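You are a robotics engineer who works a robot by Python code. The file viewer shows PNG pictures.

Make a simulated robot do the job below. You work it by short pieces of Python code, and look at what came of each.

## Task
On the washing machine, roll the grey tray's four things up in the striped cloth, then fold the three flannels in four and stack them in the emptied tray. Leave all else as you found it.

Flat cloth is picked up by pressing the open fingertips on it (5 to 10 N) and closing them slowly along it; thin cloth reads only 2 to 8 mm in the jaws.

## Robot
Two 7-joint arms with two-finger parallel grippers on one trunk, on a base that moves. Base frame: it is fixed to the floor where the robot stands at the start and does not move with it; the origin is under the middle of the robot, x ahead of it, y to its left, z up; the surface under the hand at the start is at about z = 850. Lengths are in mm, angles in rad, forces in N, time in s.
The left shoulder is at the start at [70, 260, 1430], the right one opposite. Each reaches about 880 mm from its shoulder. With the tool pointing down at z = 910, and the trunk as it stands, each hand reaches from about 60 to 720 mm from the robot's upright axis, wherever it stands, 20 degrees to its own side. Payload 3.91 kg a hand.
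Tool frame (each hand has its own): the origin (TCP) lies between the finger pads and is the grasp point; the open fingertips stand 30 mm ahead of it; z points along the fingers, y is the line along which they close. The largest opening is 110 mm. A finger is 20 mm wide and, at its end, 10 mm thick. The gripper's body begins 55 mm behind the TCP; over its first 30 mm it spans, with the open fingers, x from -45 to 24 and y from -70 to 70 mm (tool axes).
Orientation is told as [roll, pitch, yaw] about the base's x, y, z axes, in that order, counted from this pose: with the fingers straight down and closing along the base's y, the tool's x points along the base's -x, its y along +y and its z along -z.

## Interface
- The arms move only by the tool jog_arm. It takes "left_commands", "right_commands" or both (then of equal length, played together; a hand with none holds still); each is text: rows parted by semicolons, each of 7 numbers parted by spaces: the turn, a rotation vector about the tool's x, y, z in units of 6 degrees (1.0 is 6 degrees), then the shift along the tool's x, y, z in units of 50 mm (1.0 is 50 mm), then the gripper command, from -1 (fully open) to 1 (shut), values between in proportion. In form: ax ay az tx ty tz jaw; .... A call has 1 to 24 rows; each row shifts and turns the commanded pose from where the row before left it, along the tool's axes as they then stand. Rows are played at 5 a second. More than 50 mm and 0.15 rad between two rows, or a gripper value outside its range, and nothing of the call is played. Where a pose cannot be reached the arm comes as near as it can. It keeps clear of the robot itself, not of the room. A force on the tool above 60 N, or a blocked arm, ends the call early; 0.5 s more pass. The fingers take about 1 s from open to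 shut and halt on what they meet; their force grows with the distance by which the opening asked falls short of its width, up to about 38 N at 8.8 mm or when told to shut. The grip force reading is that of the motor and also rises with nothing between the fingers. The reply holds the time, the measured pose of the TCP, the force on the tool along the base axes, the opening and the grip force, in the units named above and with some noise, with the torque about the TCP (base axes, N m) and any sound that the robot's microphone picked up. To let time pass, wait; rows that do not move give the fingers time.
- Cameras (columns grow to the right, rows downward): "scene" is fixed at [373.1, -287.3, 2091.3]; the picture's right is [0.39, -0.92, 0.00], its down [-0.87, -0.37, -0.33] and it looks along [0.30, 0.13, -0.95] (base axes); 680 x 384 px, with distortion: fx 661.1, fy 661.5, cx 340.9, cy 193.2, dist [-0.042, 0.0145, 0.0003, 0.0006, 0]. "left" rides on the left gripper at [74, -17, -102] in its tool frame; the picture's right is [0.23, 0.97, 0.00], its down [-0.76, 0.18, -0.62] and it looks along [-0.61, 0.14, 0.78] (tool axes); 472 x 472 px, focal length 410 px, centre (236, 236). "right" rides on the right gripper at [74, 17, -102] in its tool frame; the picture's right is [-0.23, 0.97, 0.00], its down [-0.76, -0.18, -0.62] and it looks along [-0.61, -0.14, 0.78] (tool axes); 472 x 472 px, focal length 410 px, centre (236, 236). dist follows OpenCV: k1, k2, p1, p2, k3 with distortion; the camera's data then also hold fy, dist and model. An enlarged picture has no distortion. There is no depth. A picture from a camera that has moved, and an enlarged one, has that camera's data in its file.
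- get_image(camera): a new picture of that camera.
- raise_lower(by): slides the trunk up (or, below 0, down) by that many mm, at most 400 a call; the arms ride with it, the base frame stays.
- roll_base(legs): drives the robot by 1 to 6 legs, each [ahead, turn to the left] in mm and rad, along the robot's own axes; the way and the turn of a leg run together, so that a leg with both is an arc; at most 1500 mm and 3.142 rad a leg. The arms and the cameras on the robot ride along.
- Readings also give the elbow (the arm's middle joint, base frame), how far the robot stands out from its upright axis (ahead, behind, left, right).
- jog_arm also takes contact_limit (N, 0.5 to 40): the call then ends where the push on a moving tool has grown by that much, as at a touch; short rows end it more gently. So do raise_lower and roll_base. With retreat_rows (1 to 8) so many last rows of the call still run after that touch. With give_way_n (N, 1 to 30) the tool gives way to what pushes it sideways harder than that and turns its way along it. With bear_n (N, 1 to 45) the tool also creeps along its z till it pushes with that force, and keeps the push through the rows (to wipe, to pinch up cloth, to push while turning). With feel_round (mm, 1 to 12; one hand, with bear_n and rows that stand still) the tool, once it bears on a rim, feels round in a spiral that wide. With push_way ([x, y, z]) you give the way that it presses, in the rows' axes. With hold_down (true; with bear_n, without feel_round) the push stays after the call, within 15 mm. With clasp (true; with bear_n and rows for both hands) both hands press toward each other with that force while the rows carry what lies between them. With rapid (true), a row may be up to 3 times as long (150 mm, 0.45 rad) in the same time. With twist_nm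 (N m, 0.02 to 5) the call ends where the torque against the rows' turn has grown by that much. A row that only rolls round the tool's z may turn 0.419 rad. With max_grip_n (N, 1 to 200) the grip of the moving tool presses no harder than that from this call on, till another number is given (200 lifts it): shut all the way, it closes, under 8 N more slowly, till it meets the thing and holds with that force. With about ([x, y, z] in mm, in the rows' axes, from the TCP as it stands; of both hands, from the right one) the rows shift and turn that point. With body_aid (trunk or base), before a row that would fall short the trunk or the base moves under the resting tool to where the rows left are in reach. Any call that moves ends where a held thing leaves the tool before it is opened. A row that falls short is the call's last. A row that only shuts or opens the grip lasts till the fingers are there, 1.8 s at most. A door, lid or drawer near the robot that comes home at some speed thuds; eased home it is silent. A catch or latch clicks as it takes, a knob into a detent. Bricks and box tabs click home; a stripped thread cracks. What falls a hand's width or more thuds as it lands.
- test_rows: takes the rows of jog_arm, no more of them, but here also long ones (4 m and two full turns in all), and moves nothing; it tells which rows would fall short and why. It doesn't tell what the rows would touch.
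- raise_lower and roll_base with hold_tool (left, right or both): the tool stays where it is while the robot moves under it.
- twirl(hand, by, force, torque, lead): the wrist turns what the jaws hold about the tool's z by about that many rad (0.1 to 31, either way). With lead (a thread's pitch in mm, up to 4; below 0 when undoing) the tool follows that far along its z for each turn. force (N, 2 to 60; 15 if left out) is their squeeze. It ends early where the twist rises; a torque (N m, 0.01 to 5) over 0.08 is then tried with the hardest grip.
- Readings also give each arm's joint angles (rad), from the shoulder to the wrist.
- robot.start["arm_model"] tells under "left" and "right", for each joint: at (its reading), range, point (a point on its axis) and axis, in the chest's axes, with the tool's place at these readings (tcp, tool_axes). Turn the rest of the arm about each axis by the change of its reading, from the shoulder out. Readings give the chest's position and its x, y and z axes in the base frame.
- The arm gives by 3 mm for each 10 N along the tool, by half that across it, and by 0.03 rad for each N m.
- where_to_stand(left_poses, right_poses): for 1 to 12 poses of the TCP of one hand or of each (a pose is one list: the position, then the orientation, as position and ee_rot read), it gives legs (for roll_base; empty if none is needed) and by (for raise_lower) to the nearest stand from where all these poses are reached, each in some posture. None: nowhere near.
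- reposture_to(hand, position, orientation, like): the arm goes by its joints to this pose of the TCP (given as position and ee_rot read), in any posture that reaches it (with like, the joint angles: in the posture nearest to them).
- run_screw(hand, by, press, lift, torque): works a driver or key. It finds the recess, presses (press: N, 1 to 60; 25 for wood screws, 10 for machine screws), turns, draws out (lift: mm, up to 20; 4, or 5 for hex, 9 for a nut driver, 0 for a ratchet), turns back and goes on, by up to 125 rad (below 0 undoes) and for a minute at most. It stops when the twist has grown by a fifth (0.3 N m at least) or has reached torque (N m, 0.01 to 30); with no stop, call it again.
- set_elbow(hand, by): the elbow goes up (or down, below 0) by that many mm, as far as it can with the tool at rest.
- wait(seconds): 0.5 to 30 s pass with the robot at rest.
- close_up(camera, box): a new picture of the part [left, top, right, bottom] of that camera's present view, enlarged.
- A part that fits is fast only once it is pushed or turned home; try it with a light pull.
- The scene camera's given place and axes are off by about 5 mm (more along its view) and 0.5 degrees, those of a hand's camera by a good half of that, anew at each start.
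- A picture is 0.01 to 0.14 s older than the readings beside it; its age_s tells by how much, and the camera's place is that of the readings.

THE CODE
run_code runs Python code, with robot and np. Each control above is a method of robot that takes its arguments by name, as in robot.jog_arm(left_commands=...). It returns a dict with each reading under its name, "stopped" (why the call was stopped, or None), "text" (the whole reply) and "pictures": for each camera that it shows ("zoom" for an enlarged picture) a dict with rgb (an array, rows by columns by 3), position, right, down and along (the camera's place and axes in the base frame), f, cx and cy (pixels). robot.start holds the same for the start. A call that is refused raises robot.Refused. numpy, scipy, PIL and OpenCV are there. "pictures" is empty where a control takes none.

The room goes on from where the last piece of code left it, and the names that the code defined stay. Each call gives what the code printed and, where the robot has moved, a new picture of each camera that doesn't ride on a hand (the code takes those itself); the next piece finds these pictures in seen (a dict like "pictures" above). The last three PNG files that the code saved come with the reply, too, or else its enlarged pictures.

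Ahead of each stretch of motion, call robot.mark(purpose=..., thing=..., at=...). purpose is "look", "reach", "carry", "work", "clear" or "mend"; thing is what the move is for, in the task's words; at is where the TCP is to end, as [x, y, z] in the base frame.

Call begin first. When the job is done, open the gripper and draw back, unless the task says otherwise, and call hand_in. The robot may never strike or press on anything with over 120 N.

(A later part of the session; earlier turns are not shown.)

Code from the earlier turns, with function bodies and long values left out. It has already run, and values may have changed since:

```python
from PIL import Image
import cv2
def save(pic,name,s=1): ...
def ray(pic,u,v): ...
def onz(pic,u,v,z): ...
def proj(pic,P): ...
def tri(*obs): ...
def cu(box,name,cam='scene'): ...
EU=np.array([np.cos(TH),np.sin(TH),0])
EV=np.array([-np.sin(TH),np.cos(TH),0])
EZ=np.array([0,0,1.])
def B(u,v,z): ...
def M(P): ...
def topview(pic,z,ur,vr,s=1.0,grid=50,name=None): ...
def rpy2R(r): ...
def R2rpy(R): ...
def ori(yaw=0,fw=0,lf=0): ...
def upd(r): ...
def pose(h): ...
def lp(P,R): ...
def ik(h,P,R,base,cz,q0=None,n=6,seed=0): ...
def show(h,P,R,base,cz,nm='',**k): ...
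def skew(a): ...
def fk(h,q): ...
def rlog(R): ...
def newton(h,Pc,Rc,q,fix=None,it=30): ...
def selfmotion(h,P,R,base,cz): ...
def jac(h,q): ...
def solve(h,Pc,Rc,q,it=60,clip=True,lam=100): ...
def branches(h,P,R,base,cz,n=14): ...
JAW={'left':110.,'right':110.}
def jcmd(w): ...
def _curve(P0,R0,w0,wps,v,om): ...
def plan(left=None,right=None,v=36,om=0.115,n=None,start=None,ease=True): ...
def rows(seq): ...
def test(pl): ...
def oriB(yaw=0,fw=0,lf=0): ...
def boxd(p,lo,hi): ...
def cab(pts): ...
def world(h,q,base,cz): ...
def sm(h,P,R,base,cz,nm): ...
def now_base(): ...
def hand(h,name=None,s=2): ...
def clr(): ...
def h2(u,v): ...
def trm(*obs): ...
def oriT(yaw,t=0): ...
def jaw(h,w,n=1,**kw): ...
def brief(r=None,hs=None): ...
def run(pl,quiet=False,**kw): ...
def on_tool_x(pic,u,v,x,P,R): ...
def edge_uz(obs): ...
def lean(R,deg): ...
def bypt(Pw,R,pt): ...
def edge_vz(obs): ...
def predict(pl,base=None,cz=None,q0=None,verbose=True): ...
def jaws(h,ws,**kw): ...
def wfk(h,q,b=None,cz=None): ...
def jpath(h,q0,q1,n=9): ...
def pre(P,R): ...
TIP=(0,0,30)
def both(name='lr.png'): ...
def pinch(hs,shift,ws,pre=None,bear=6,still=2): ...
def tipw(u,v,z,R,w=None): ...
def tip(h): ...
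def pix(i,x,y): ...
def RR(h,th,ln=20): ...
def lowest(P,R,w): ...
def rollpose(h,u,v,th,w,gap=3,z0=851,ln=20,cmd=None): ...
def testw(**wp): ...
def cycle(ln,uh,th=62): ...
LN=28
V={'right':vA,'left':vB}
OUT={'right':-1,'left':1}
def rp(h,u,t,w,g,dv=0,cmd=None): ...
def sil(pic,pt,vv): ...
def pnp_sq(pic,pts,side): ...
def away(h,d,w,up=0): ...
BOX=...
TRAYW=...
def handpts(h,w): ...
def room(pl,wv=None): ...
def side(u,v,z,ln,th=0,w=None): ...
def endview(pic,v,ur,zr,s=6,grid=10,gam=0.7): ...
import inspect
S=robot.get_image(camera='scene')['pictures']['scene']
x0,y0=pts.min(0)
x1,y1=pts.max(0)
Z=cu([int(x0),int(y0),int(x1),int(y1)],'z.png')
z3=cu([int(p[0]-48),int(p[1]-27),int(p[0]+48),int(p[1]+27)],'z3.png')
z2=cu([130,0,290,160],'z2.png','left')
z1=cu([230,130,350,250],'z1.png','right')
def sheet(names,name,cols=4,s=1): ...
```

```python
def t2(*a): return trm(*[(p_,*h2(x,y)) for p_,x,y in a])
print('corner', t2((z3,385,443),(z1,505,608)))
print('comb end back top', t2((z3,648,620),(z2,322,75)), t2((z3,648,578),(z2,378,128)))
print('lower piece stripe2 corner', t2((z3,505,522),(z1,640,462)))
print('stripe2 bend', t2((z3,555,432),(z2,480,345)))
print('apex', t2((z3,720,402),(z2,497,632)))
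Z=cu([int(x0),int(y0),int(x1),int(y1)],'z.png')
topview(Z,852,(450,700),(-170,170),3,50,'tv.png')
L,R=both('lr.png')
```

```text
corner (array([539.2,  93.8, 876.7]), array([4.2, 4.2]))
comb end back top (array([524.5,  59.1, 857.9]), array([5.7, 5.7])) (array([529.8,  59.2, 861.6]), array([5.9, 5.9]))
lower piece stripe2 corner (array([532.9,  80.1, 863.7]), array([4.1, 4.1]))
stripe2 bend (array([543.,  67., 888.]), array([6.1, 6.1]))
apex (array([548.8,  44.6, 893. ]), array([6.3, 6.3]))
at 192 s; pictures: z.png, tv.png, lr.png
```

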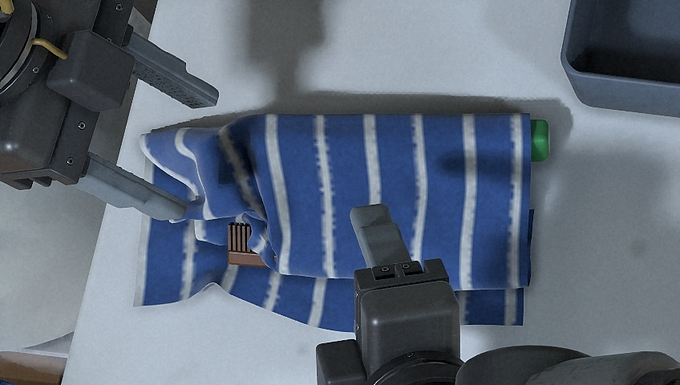

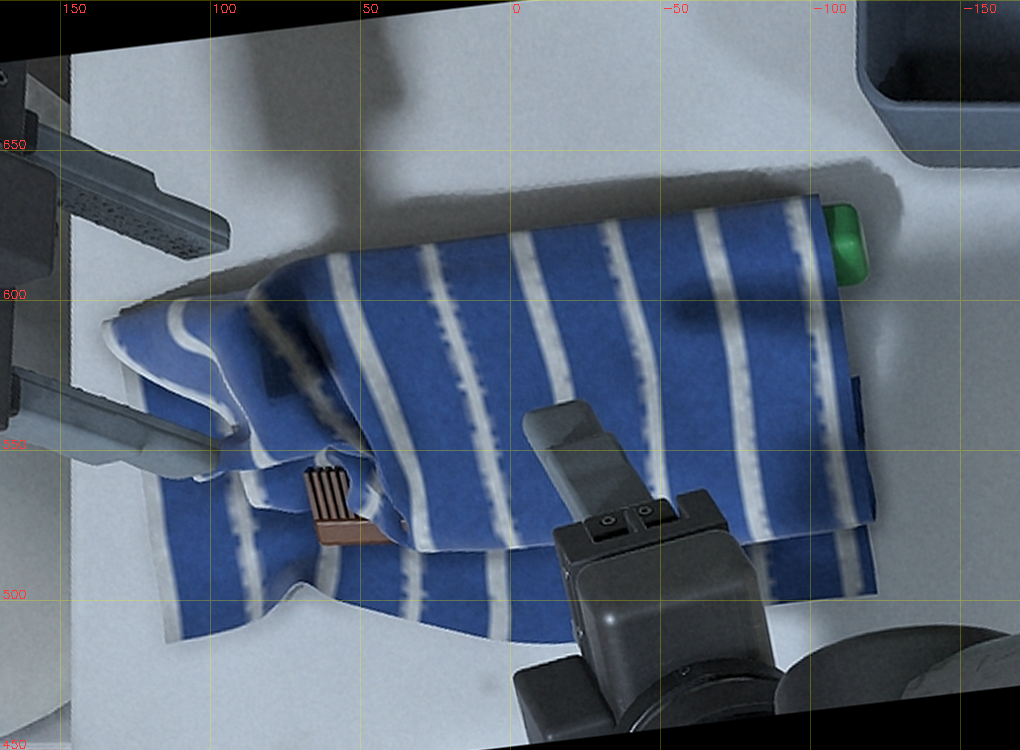

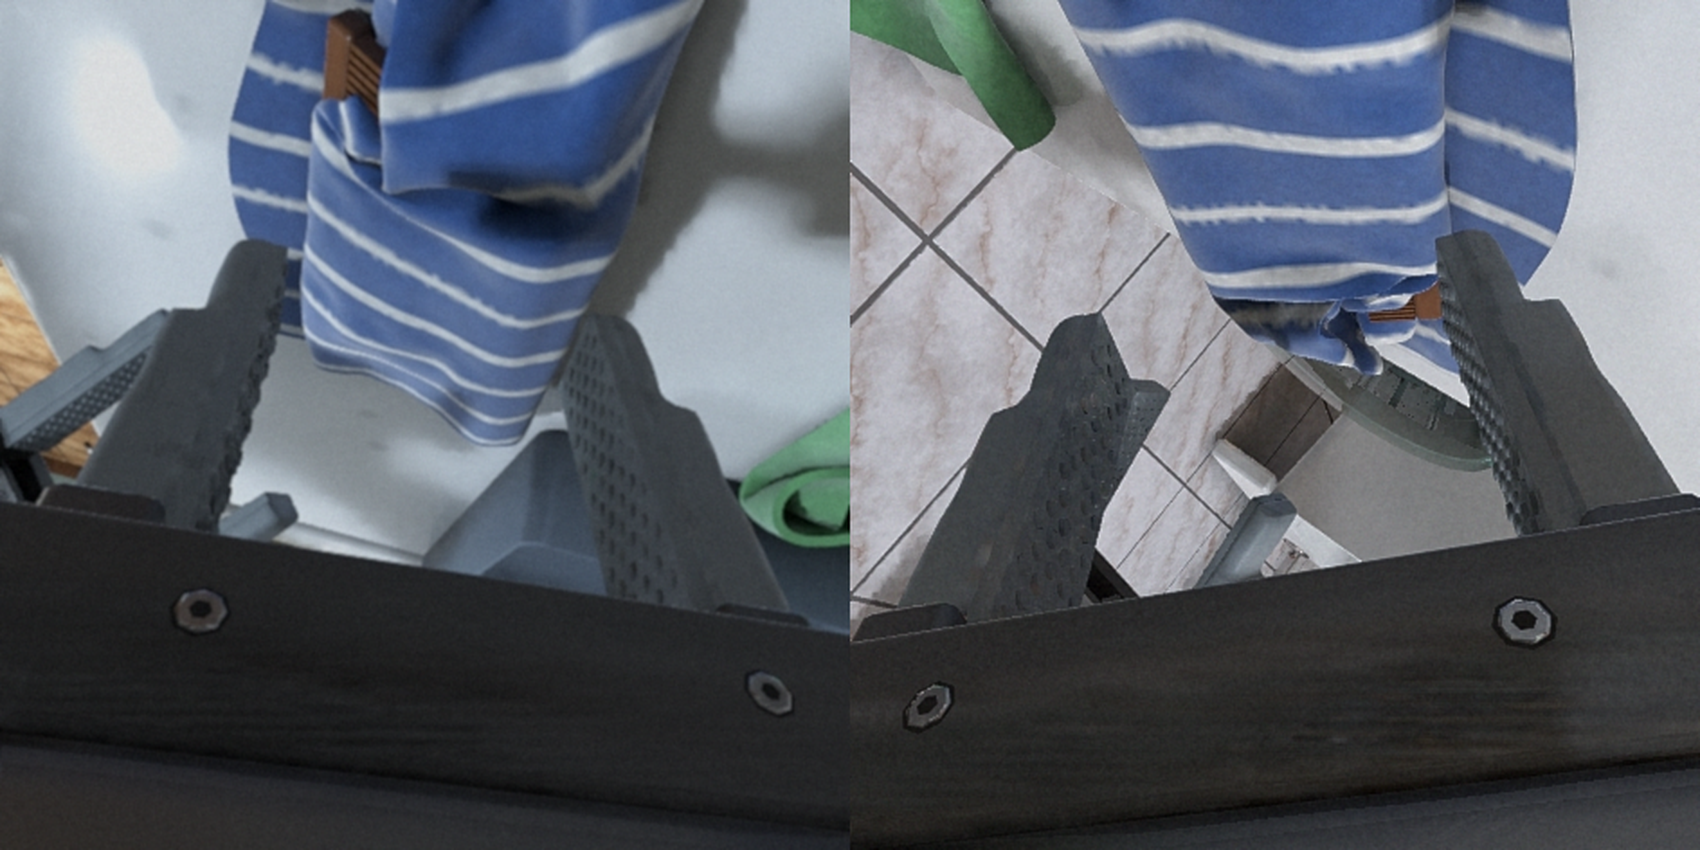

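```python
def fixS(p_):
    q=dict(p_); q['position']=np.array(p_['position'])+9*EU-3*EV; return q
print([j['range'] for j in robot.start['arm_model']['right']['joints']] if 'joints' in robot.start['arm_model']['right'] else robot.start['arm_model']['right'].keys())
Rl=RR('left',0,8); Rr=RR('right',0,8)
wl=[tipw(530,88,925,RR('left',0,18),20),tipw(513,95,885,Rl,4),tipw(512,95,858,Rl,4)]
wr=[tipw(512,-68,915,RR('right',20,18),30),tipw(517,-85,885,Rr,4),tipw(519,-85,858,Rr,4)]
pl=plan(left=wl,right=wr,v=25); print(len(pl['left'])); test(pl); room(pl); predict(pl)
testw(left=wl+[tipw(418,110,853,Rl,4)],right=wr+[tipw(415,-85,853,Rr,4)])
```

```text
dict_keys(['at', 'range', 'point', 'axis', 'slides', 'tcp', 'tool_axes'])
12
TEST (11 rows): every row is in reach
room left {('finger', 'machine'): (np.float64(7.4), 11.0)}
room right {('finger', 'machine'): (np.float64(7.4), 11.0)}
pred left min cab 173 at 0 max err 0.3 [1.88, 0.19, -2.29, 1.77, -0.73, 0.18, 1.55] [ 432.   309.9 1293.5]
pred right min cab 178 at 9 max err 0.2 [1.86, 0.19, -2.25, 1.74, -0.77, 0.18, 1.55] [ 441.1 -306.5 1286. ]
TESTW every row is in reach
at 192 s; pictures: scene
```

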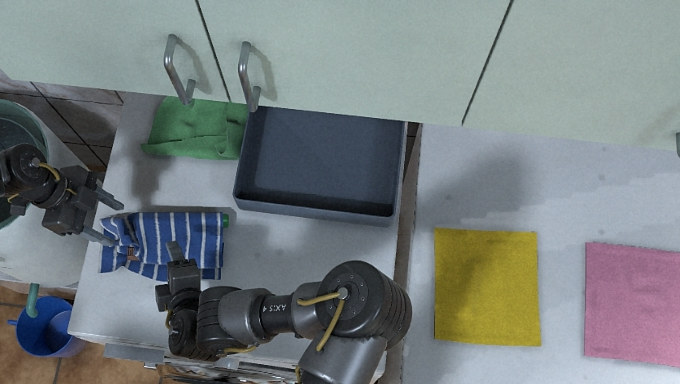

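```python
ACT=['left','right']
robot.mark(purpose='mend',thing='striped cloth',at=wr[-1][0].tolist())
wl[-1]=tipw(512,95,855.5,Rl,4); wr[-1]=tipw(519,-85,855.5,Rr,4)
pl=plan(left=wl,right=wr,v=25)
r=run(pl)
L,R=both('lr.png')
```

```text
t=195.3 stopped=None
 l uvz [511.3  99.  885.7] z^ [0.0, -0.14, -0.99] yaw -90 w 3.9 gf 0.1 F [ 0.3 -0.2  0.4] elbow [ 433.7  320.7 1277. ] q [1.83, 0.22, -2.21, 1.76, -0.82, 0.16, 1.52]
 r uvz [518.2 -88.4 885. ] z^ [-0.01, 0.14, -0.99] yaw 90 w 4.7 gf 0.0 F [-0.1  0.1  0.3] elbow [ 440.4 -312.3 1273. ] q [1.82, 0.22, -2.19, 1.73, -0.83, 0.17, 1.51]
 base [2.0, -2.1, 0.295] chest z 1197 cab {'left': 224, 'right': 190}
at 195 s; pictures: scene, lr.png
```

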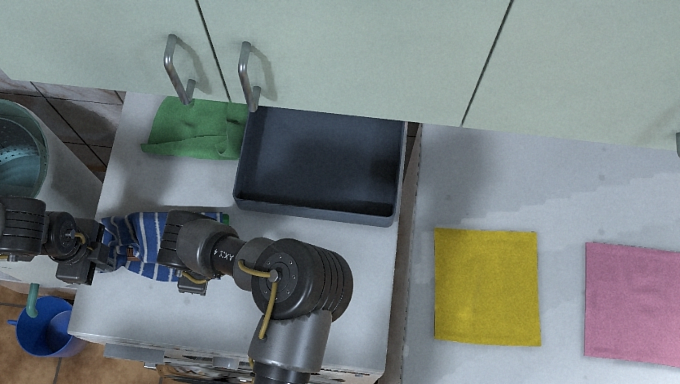

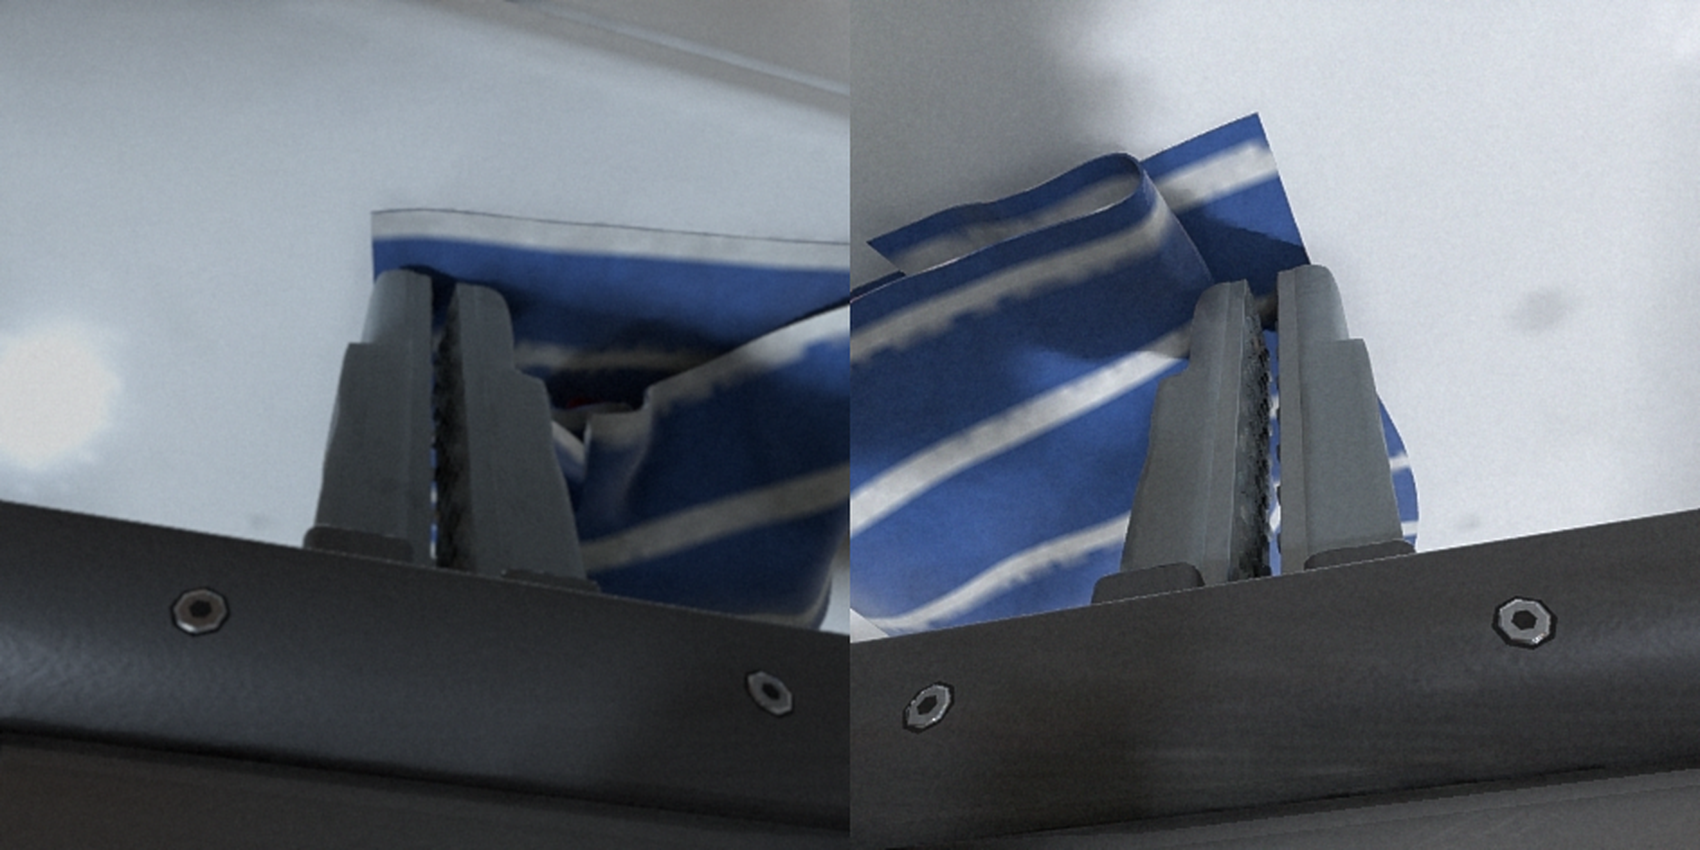

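```python
def drag(d,n=7,bear=3,still=2,pre=2.0):
    cmd={}
    sp=np.ones(n); sp[0]=.5; sp[-1]=.45; sp/=sp.sum()
    for h,vec in d.items():
        P,R=pose(h); j=jcmd(JAW[h]); rw=['0 0 0 %.4f %.4f %.4f %.4f'%(*(R.T@(-pre*EZ)/50),j)]+['0 0 0 0 0 0 %.4f'%j]*still
        for s_ in sp: rw.append('0 0 0 %.4f %.4f %.4f %.4f'%(*(R.T@vec*s_/50),j))
        cmd[h+'_commands']='; '.join(rw)
    r=upd(robot.jog_arm(**cmd,bear_n=bear))
    extra=[l for l in r['text'].split('\n') if not any(l.startswith(k_) for k_ in robot.start.keys()) and 'joints allow' not in l]
    if extra: print('  >>',' | '.join(extra))
    brief(r); return r
robot.mark(purpose='mend',thing='striped cloth',at=(pose('right')[0]-103*EU).tolist())
r=drag({'left':-92*EU+12*EV,'right':-103*EU+1*EV},n=8)
L,R=both('lr.png')
pts=proj(S,np.array([B(380,160,851),B(640,160,851),B(380,-160,851),B(640,-160,851)]))
x0,y0=pts.min(0);x1,y1=pts.max(0); print(x0,y0,x1,y1)
Z=fixS(cu([int(x0),int(y0),int(x1),int(y1)],'z.png')); save(Z,'z.png',2)
```

```text
t=198.1 stopped=None
 l uvz [419.7 110.7 882.4] z^ [0.0, -0.14, -0.99] yaw -90 w 3.9 gf 0.0 F [ 1.1 -0.1  3.1] elbow [ 430.   343.7 1275. ] q [1.83, 0.28, -2.17, 2.11, -0.86, -0.07, 1.73]
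 r uvz [416.1 -87.5 882.3] z^ [0.0, 0.14, -0.99] yaw 90 w 4.3 gf 0.3 F [1.  0.7 3.5] elbow [ 439.5 -322.4 1270. ] q [1.81, 0.25, -2.14, 2.11, -0.88, -0.07, 1.78]
 base [2.1, -2.1, 0.295] chest z 1198 cab {'left': 275, 'right': 207}
61.0829636382137 194.86647373270745 251.67085412493014 347.0579333359112
at 198 s; pictures: scene, lr.png, z.png
```

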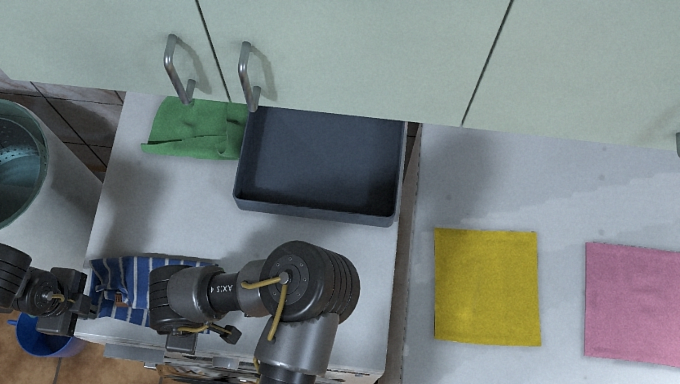

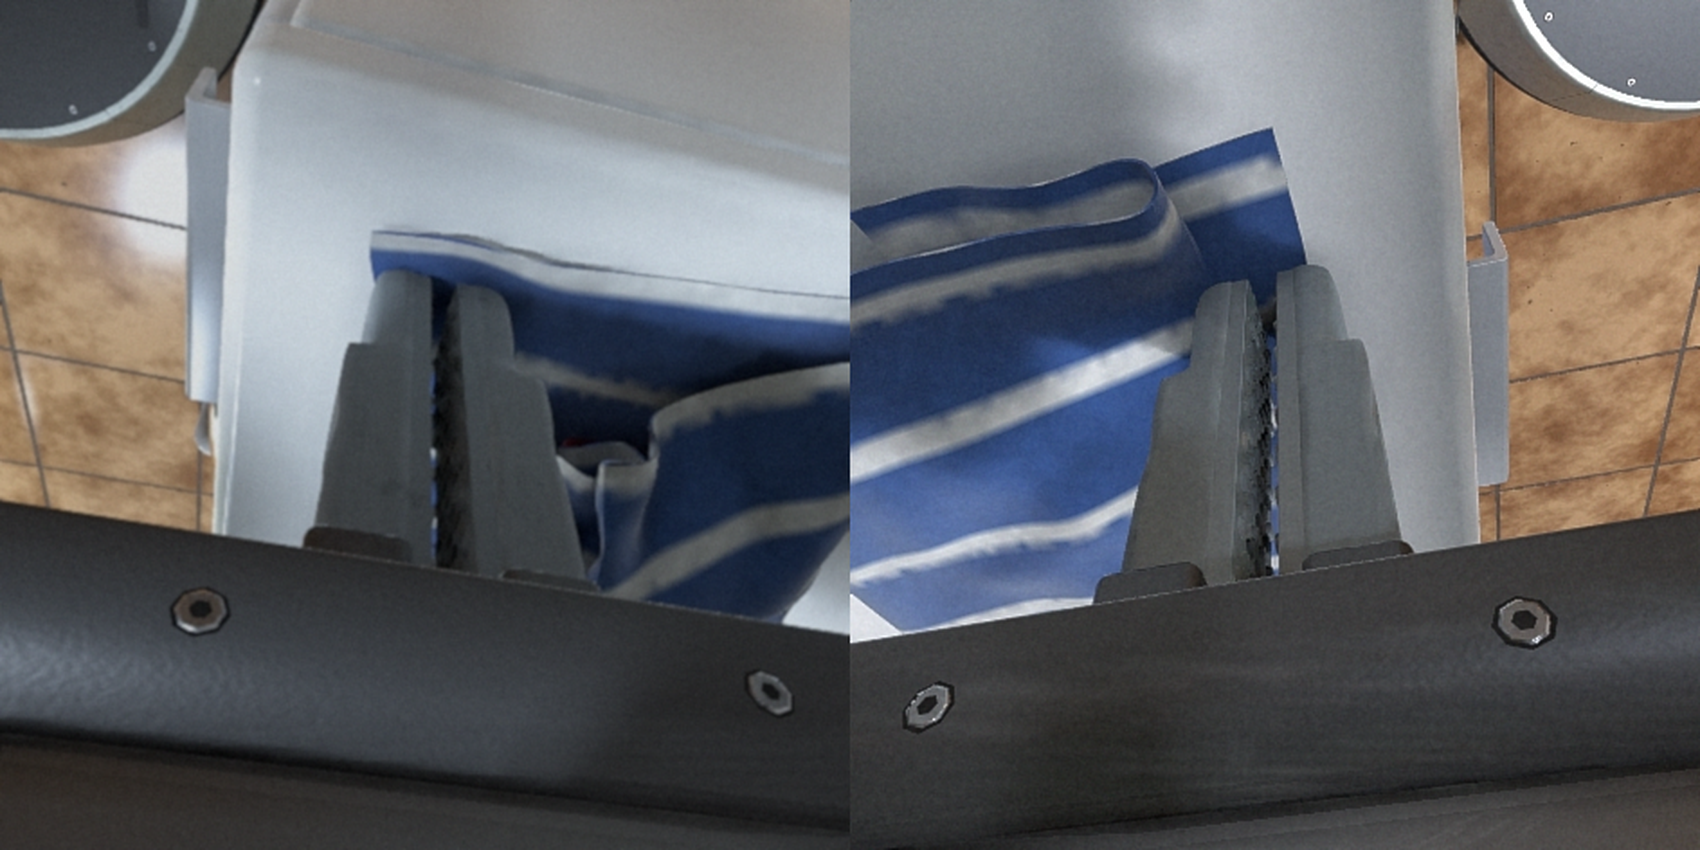

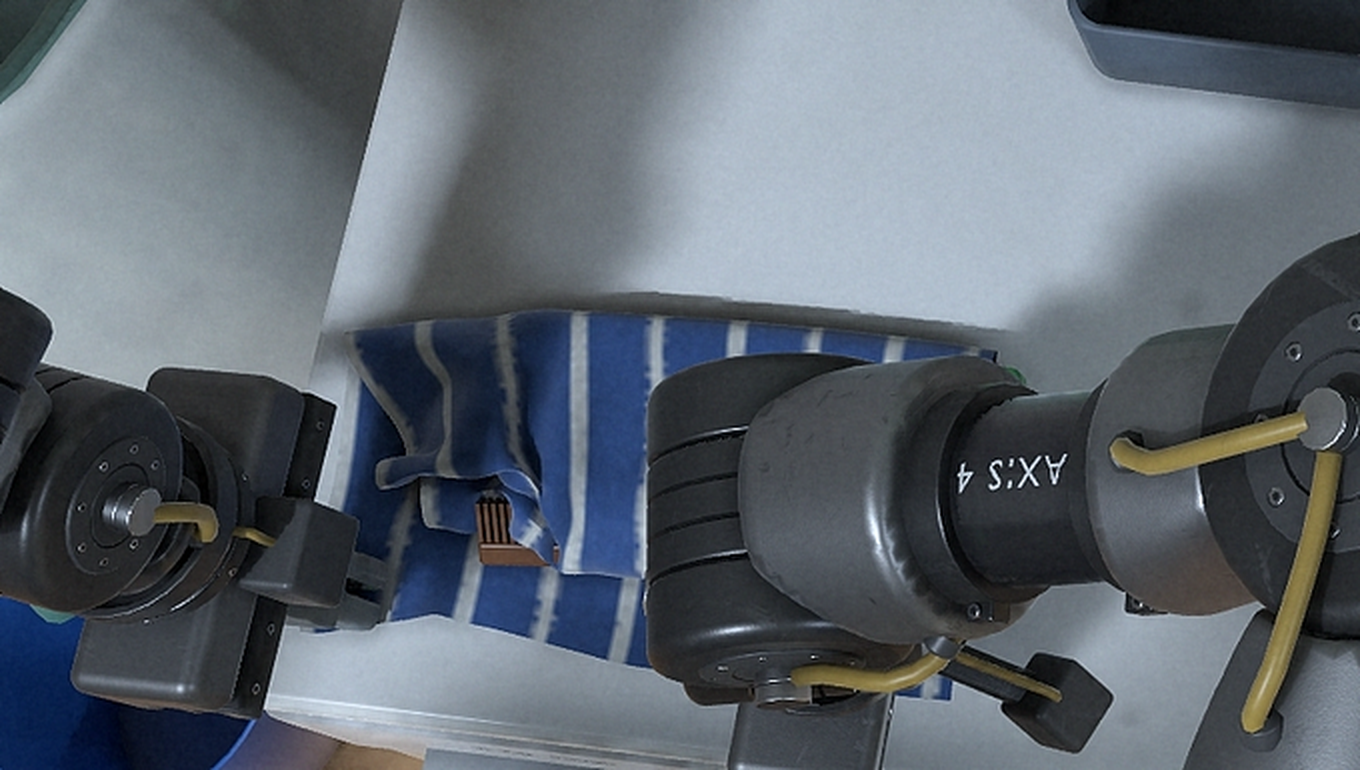

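```python
for n,x,y,z_ in (('corner',378,475,877),('stripe2 bend',447,472,886),('apex',500,470,892),('lower',425,525,862),('comb',480,560,860),('edge in',410,450,878),('farbend',350,333,860)):
    print(n,M(onz(Z,*h2(x,y),z_)))
p=proj(S,np.array([B(455,75,870)]))[0]
z3=fixS(cu([int(p[0]-48),int(p[1]-27),int(p[0]+48),int(p[1]+27)],'z3.png')); save(z3,'z3.png',2)
z2=cu([270,150,470,350],'z2.png','left'); save(z2,'z2.png',2)
```

```text
corner [461.4  98.1 877. ]
stripe2 bend [464.2  69.5 886. ]
apex [466.3  48.2 892. ]
lower [447.2  82.1 862. ]
comb [437.1  59.4 860. ]
edge in [471.8  88.1 878. ]
farbend [515.9 128.5 860. ]
at 198 s; pictures: z3.png, z2.png
```

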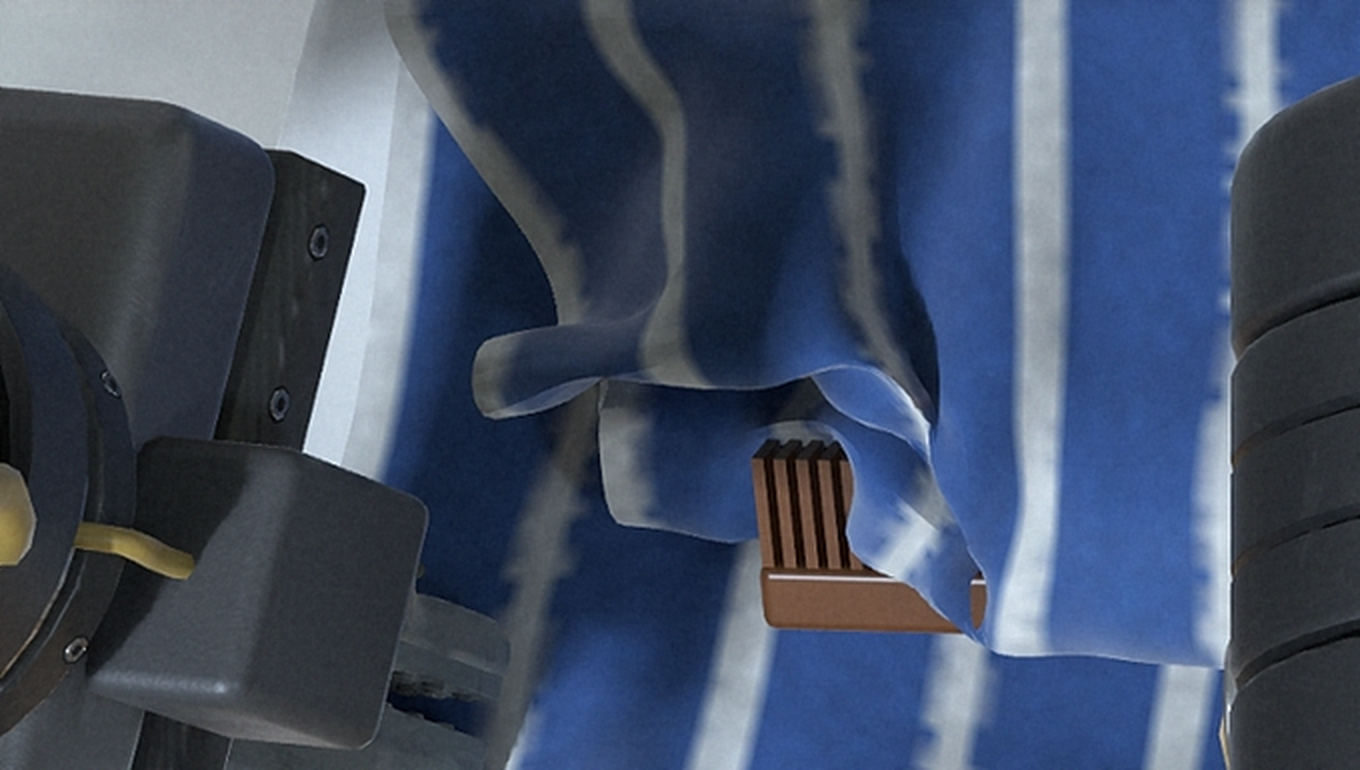

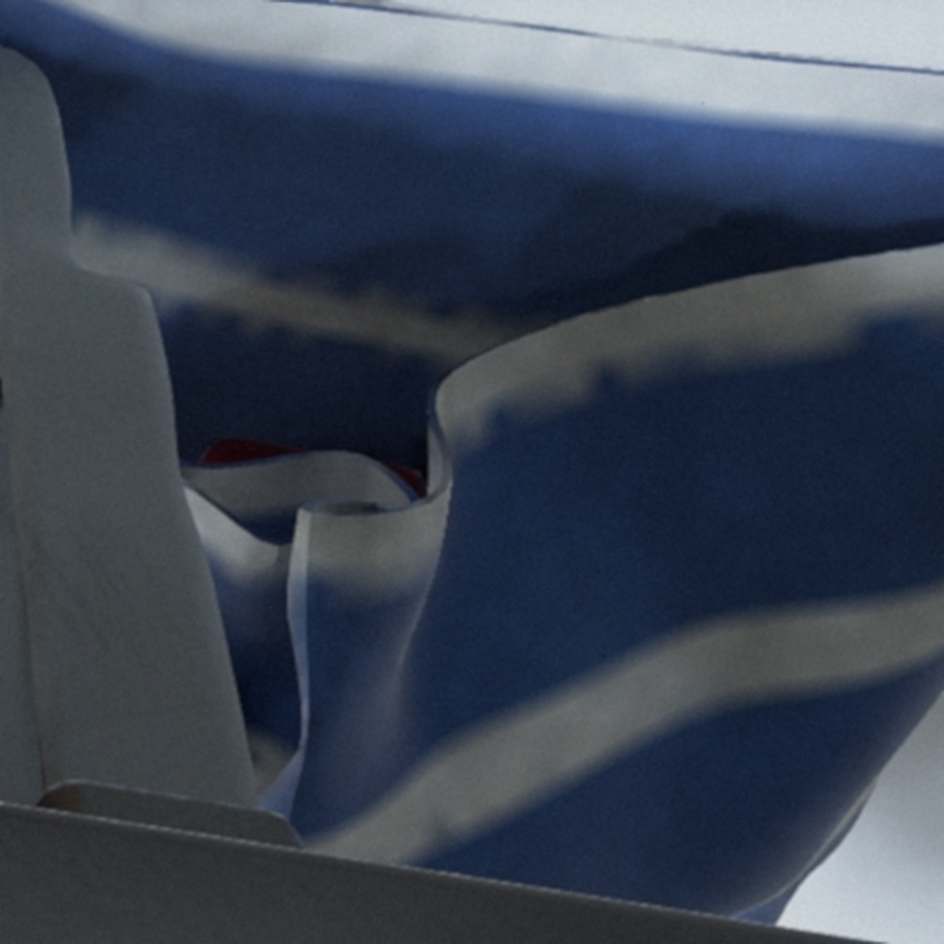

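```python
ACT=['left']
Rg=RR('left',0,15)
wl=[tipw(421,106,872,RR('left',0,9),8),tipw(436,100,902,RR('left',0,12),24),tipw(460,92,902,Rg,30),tipw(463,88,869,Rg,30)]
robot.mark(purpose='mend',thing='striped cloth',at=wl[-1][0].tolist())
pl=plan(left=wl,v=20); print(len(pl['left']))
r=run(pl)
L=hand('left','l.png')
z3=fixS(cu([int(p[0]-48),int(p[1]-27),int(p[0]+48),int(p[1]+27)],'z3.png'))
```

```text
9
t=200.1 stopped=None
 l uvz [462.5  96.  896.6] z^ [-0.01, -0.25, -0.97] yaw -90 w 29.2 gf 0.0 F [ 0.2 -0.3  0.3] elbow [ 424.4  364.  1271. ] q [1.82, 0.34, -2.13, 1.97, -0.78, 0.04, 1.58]
 base [2.1, -2.1, 0.295] chest z 1196 cab {'left': 253, 'right': 207}
at 200 s; pictures: scene, l.png, z3.png
```

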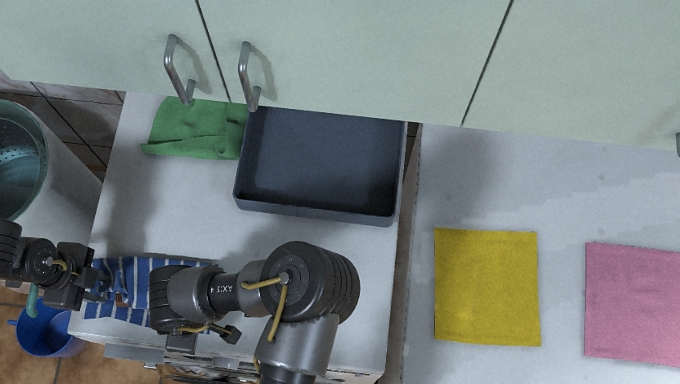

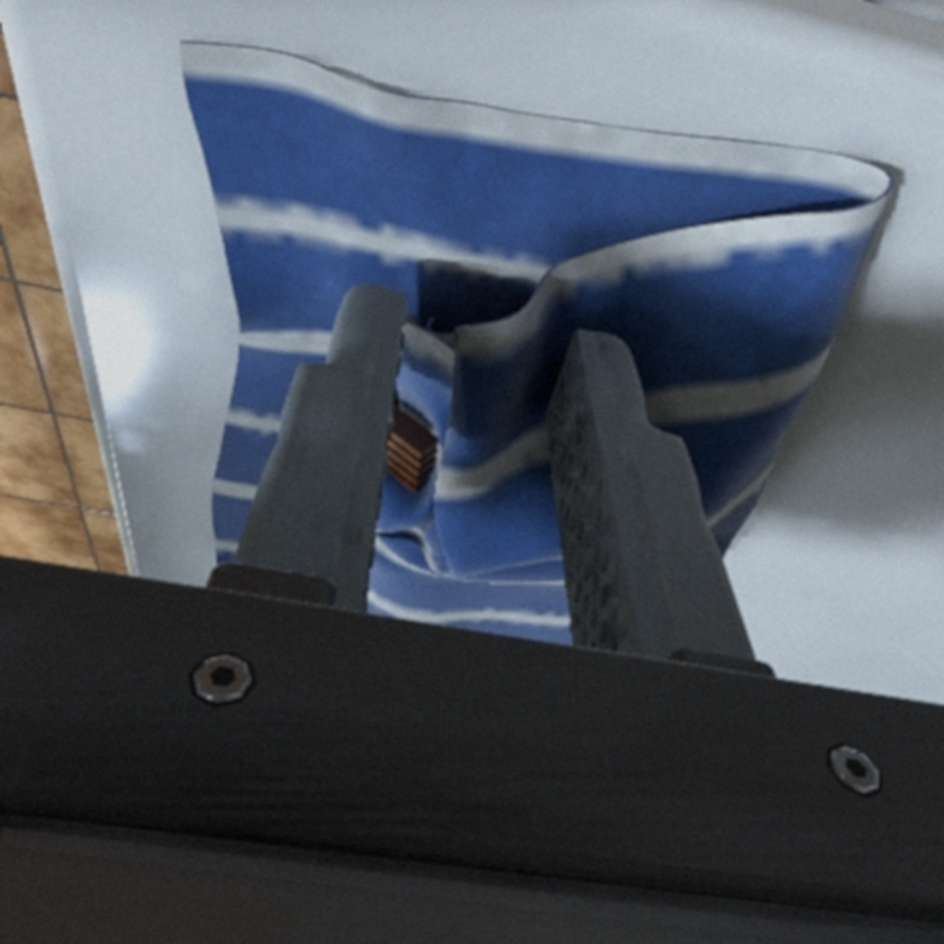

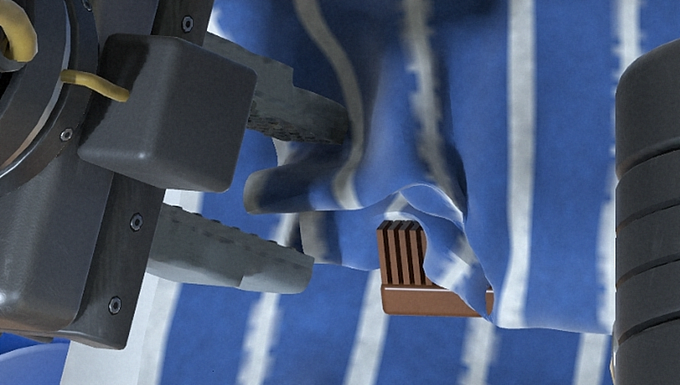

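```python
r=jaws('left',[20,10,0,0]); brief(r)
wl=[tipw(460,108,876,Rg,0),tipw(458,135,893,Rg,0)]
robot.mark(purpose='mend',thing='striped cloth',at=wl[-1][0].tolist())
r=run(plan(left=wl,v=12))
L=hand('left','l.png')
z3=fixS(cu([int(p[0]-60),int(p[1]-34),int(p[0]+60),int(p[1]+34)],'z3.png')); save(z3,'z3.png',2)
```

```text
t=206.9 stopped=None
 l uvz [462.8  96.4 896.4] z^ [-0.01, -0.25, -0.97] yaw -90 w 2.3 gf 37.7 F [ 0.2 -0.3  0.5] elbow [ 424.7  365.  1271. ] q [1.82, 0.34, -2.13, 1.97, -0.78, 0.04, 1.58]
 base [2.1, -2.1, 0.295] chest z 1196 cab {'left': 253, 'right': 207}
t=208.8 stopped=None
 l uvz [457.7 142.7 921.3] z^ [0.0, -0.26, -0.97] yaw -90 w 2.3 gf 37.7 F [ 0.4 -0.8  0.1] elbow [ 402.9  411.9 1292. ] q [1.89, 0.47, -2.16, 2.06, -0.79, 0.07, 1.53]
 base [2.1, -2.1, 0.295] chest z 1198 cab {'left': 260, 'right': 207}
at 209 s; pictures: scene, l.png, z3.png
```

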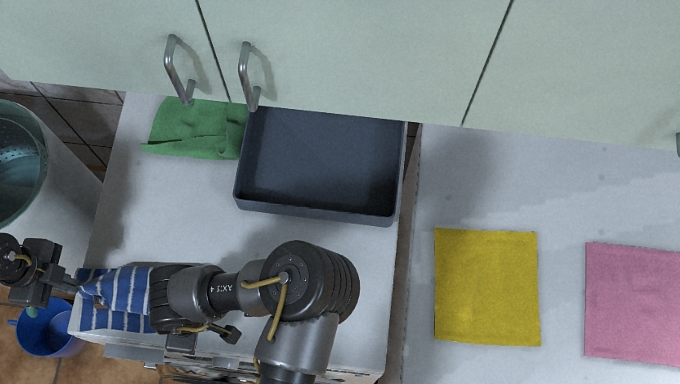

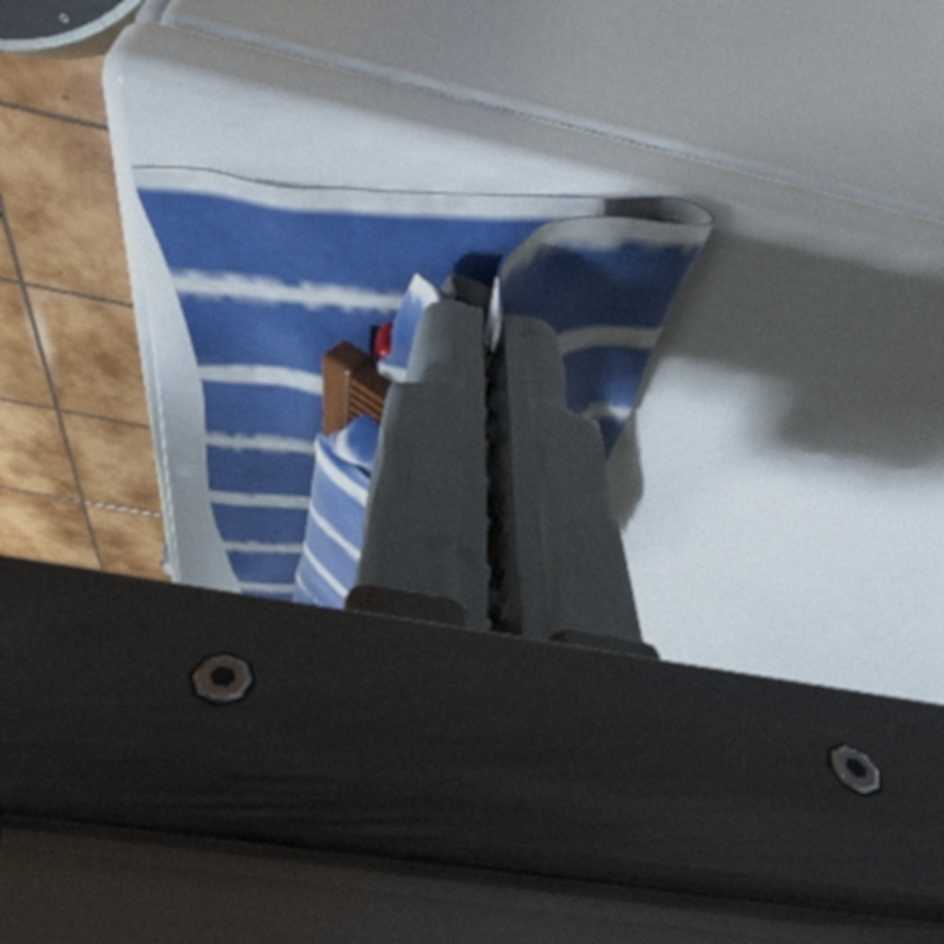

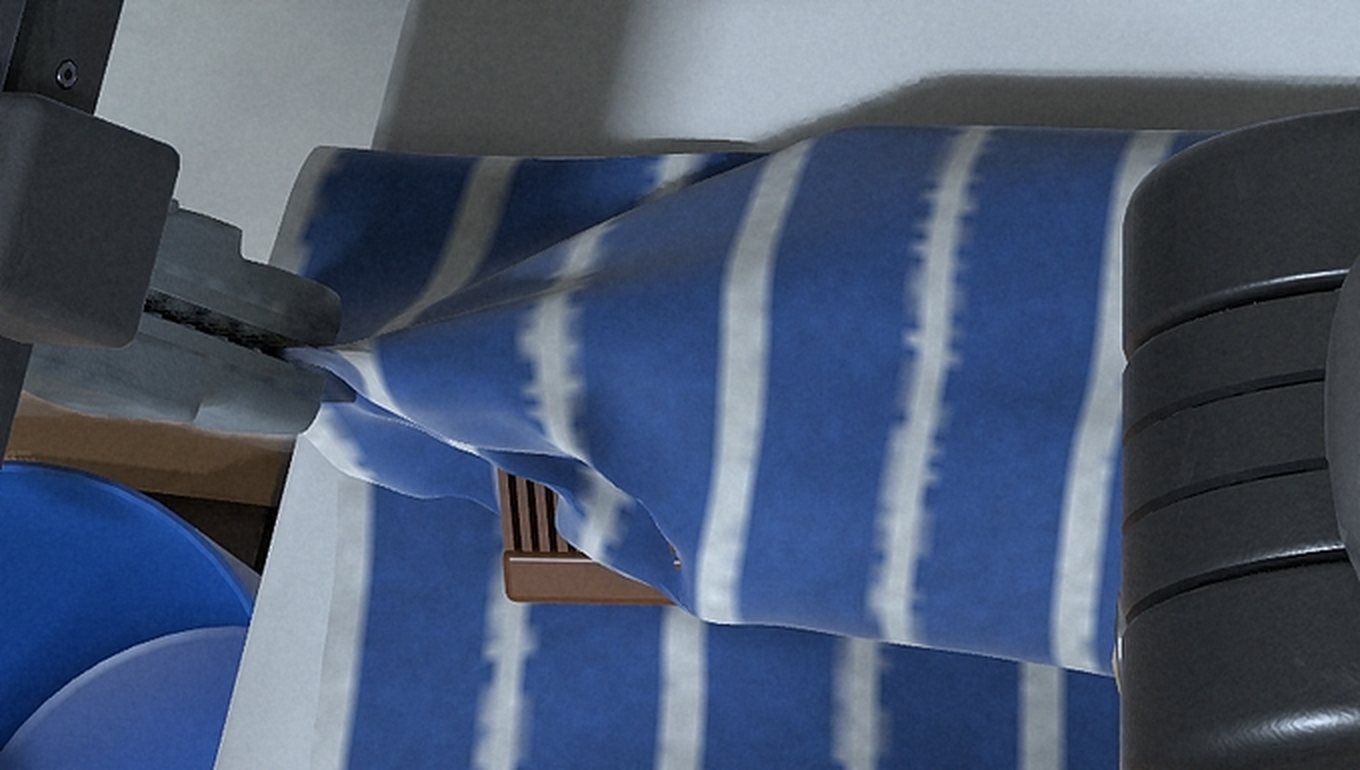

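```python
R=hand('right','r.png')
topview(R,858,(380,560),(-160,-20),5,20,'tv.png')
Z=fixS(cu([int(x0),int(y0),int(x1),int(y1)],'z.png')); topview(Z,858,(360,600),(-170,170),3,50,'tv2.png')
print(tip('right'))
```

```text
[415.6 -83.1 852.4]
at 209 s; pictures: tv.png, z.png, tv2.png
```

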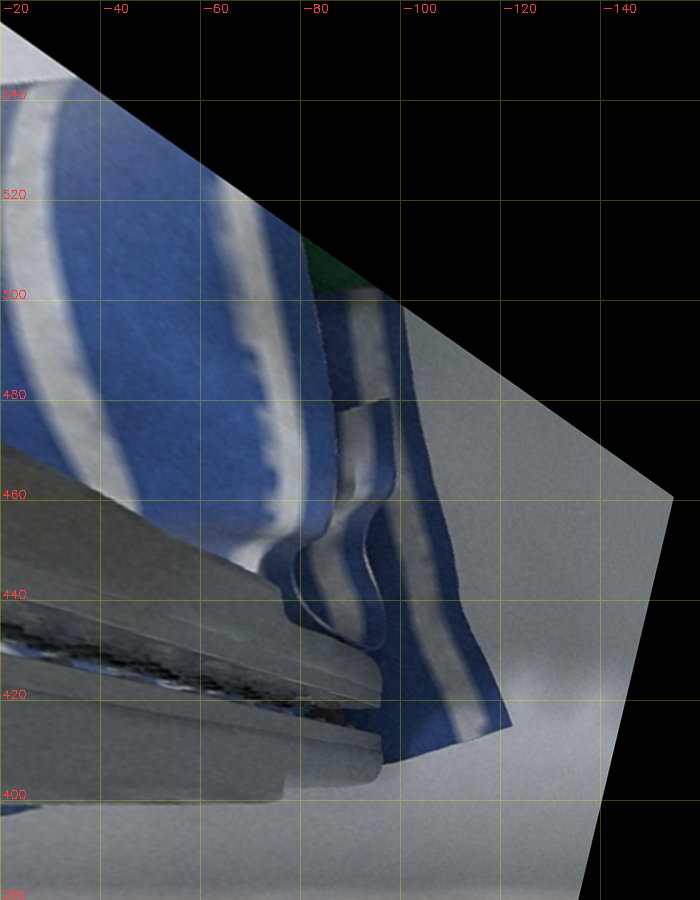

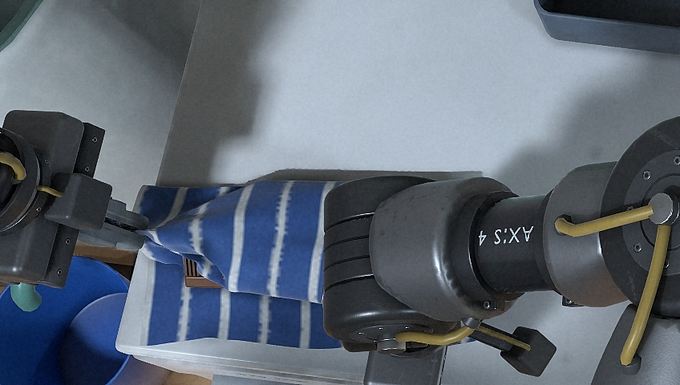

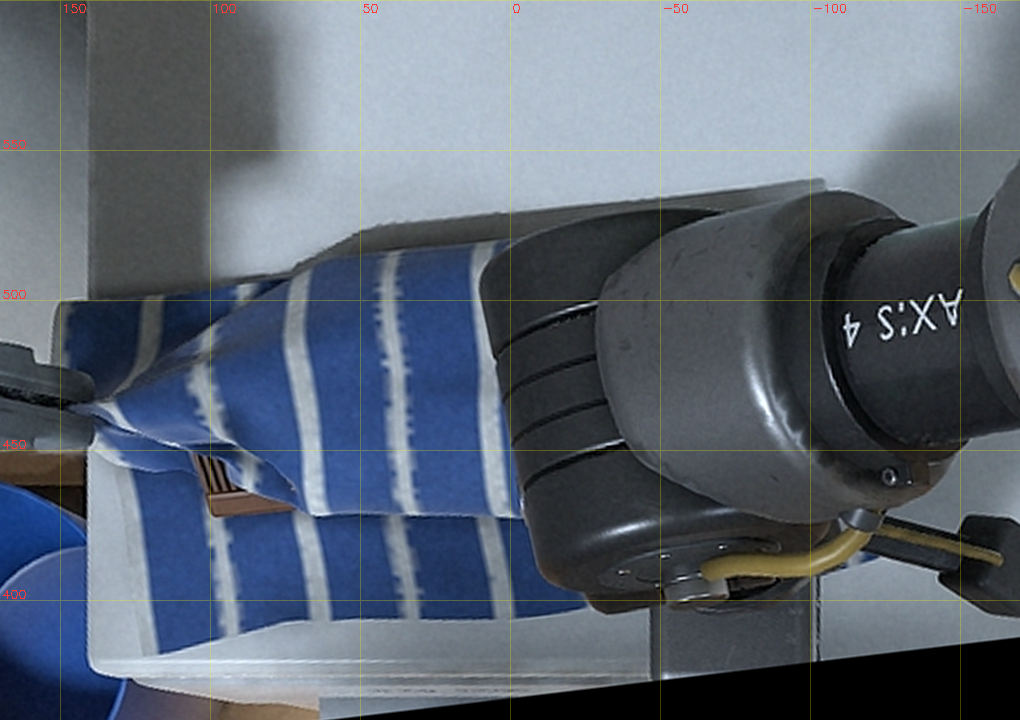

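```python
ACT=['right']
Rg2=RR('right',0,12)
wr=[tipw(414,-83,868,RR('right',0,8),6),tipw(424,-81,890,RR('right',0,10),26),tipw(440,-79,886,Rg2,36),tipw(441,-78,859,Rg2,36)]
robot.mark(purpose='mend',thing='striped cloth',at=wr[-1][0].tolist())
r=run(plan(right=wr,v=18))
R=hand('right','r.png')
```

```text
t=210.7 stopped=None
 r uvz [440.8 -84.1 887.4] z^ [0.0, 0.2, -0.98] yaw 90 w 36.3 gf 0.1 F [0.  0.1 0.2] elbow [ 437.4 -340.5 1267. ] q [1.8, 0.3, -2.12, 2.04, -0.84, -0.04, 1.68]
 base [2.1, -2.1, 0.295] chest z 1200 cab {'left': 260, 'right': 212}
at 211 s; pictures: scene, r.png
```

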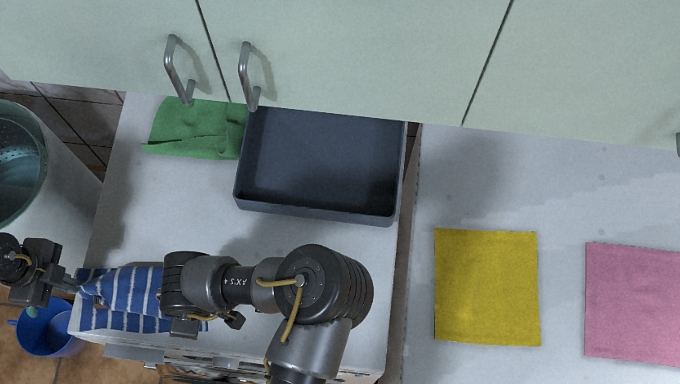

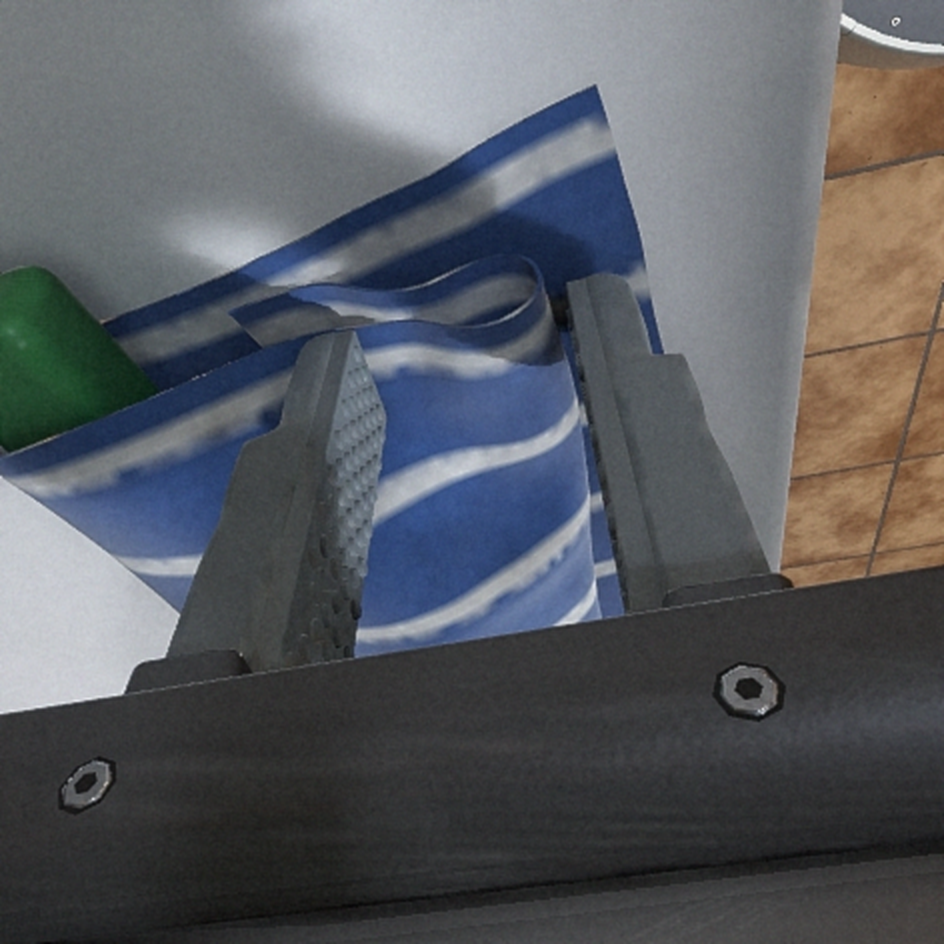

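```python
ACT=['left','right']
P,R_=pose('right')
pl=plan(right=[(P-1.5*EZ+3*EU,R_,0)],n=4,ease=False); r=run(pl,quiet=True); r=jaw('right',0); brief(r)
R=hand('right','r0.png')
```

```text
t=222.3 stopped=None
 l uvz [458.1 142.6 921.4] z^ [0.0, -0.26, -0.97] yaw -90 w 2.3 gf 38.4 F [ 0.3 -0.7  0.2] elbow [ 402.9  411.9 1293. ] q [1.89, 0.47, -2.16, 2.06, -0.79, 0.07, 1.53]
 r uvz [443.6 -83.9 885.7] z^ [-0.0, 0.2, -0.98] yaw 90 w 7.8 gf 5.3 F [-0.   0.2  0.5] elbow [ 437.4 -340.5 1265. ] q [1.79, 0.3, -2.12, 2.02, -0.84, -0.03, 1.67]
 base [2.1, -2.1, 0.295] chest z 1200 cab {'left': 260, 'right': 212}
at 222 s; pictures: scene, r0.png
```

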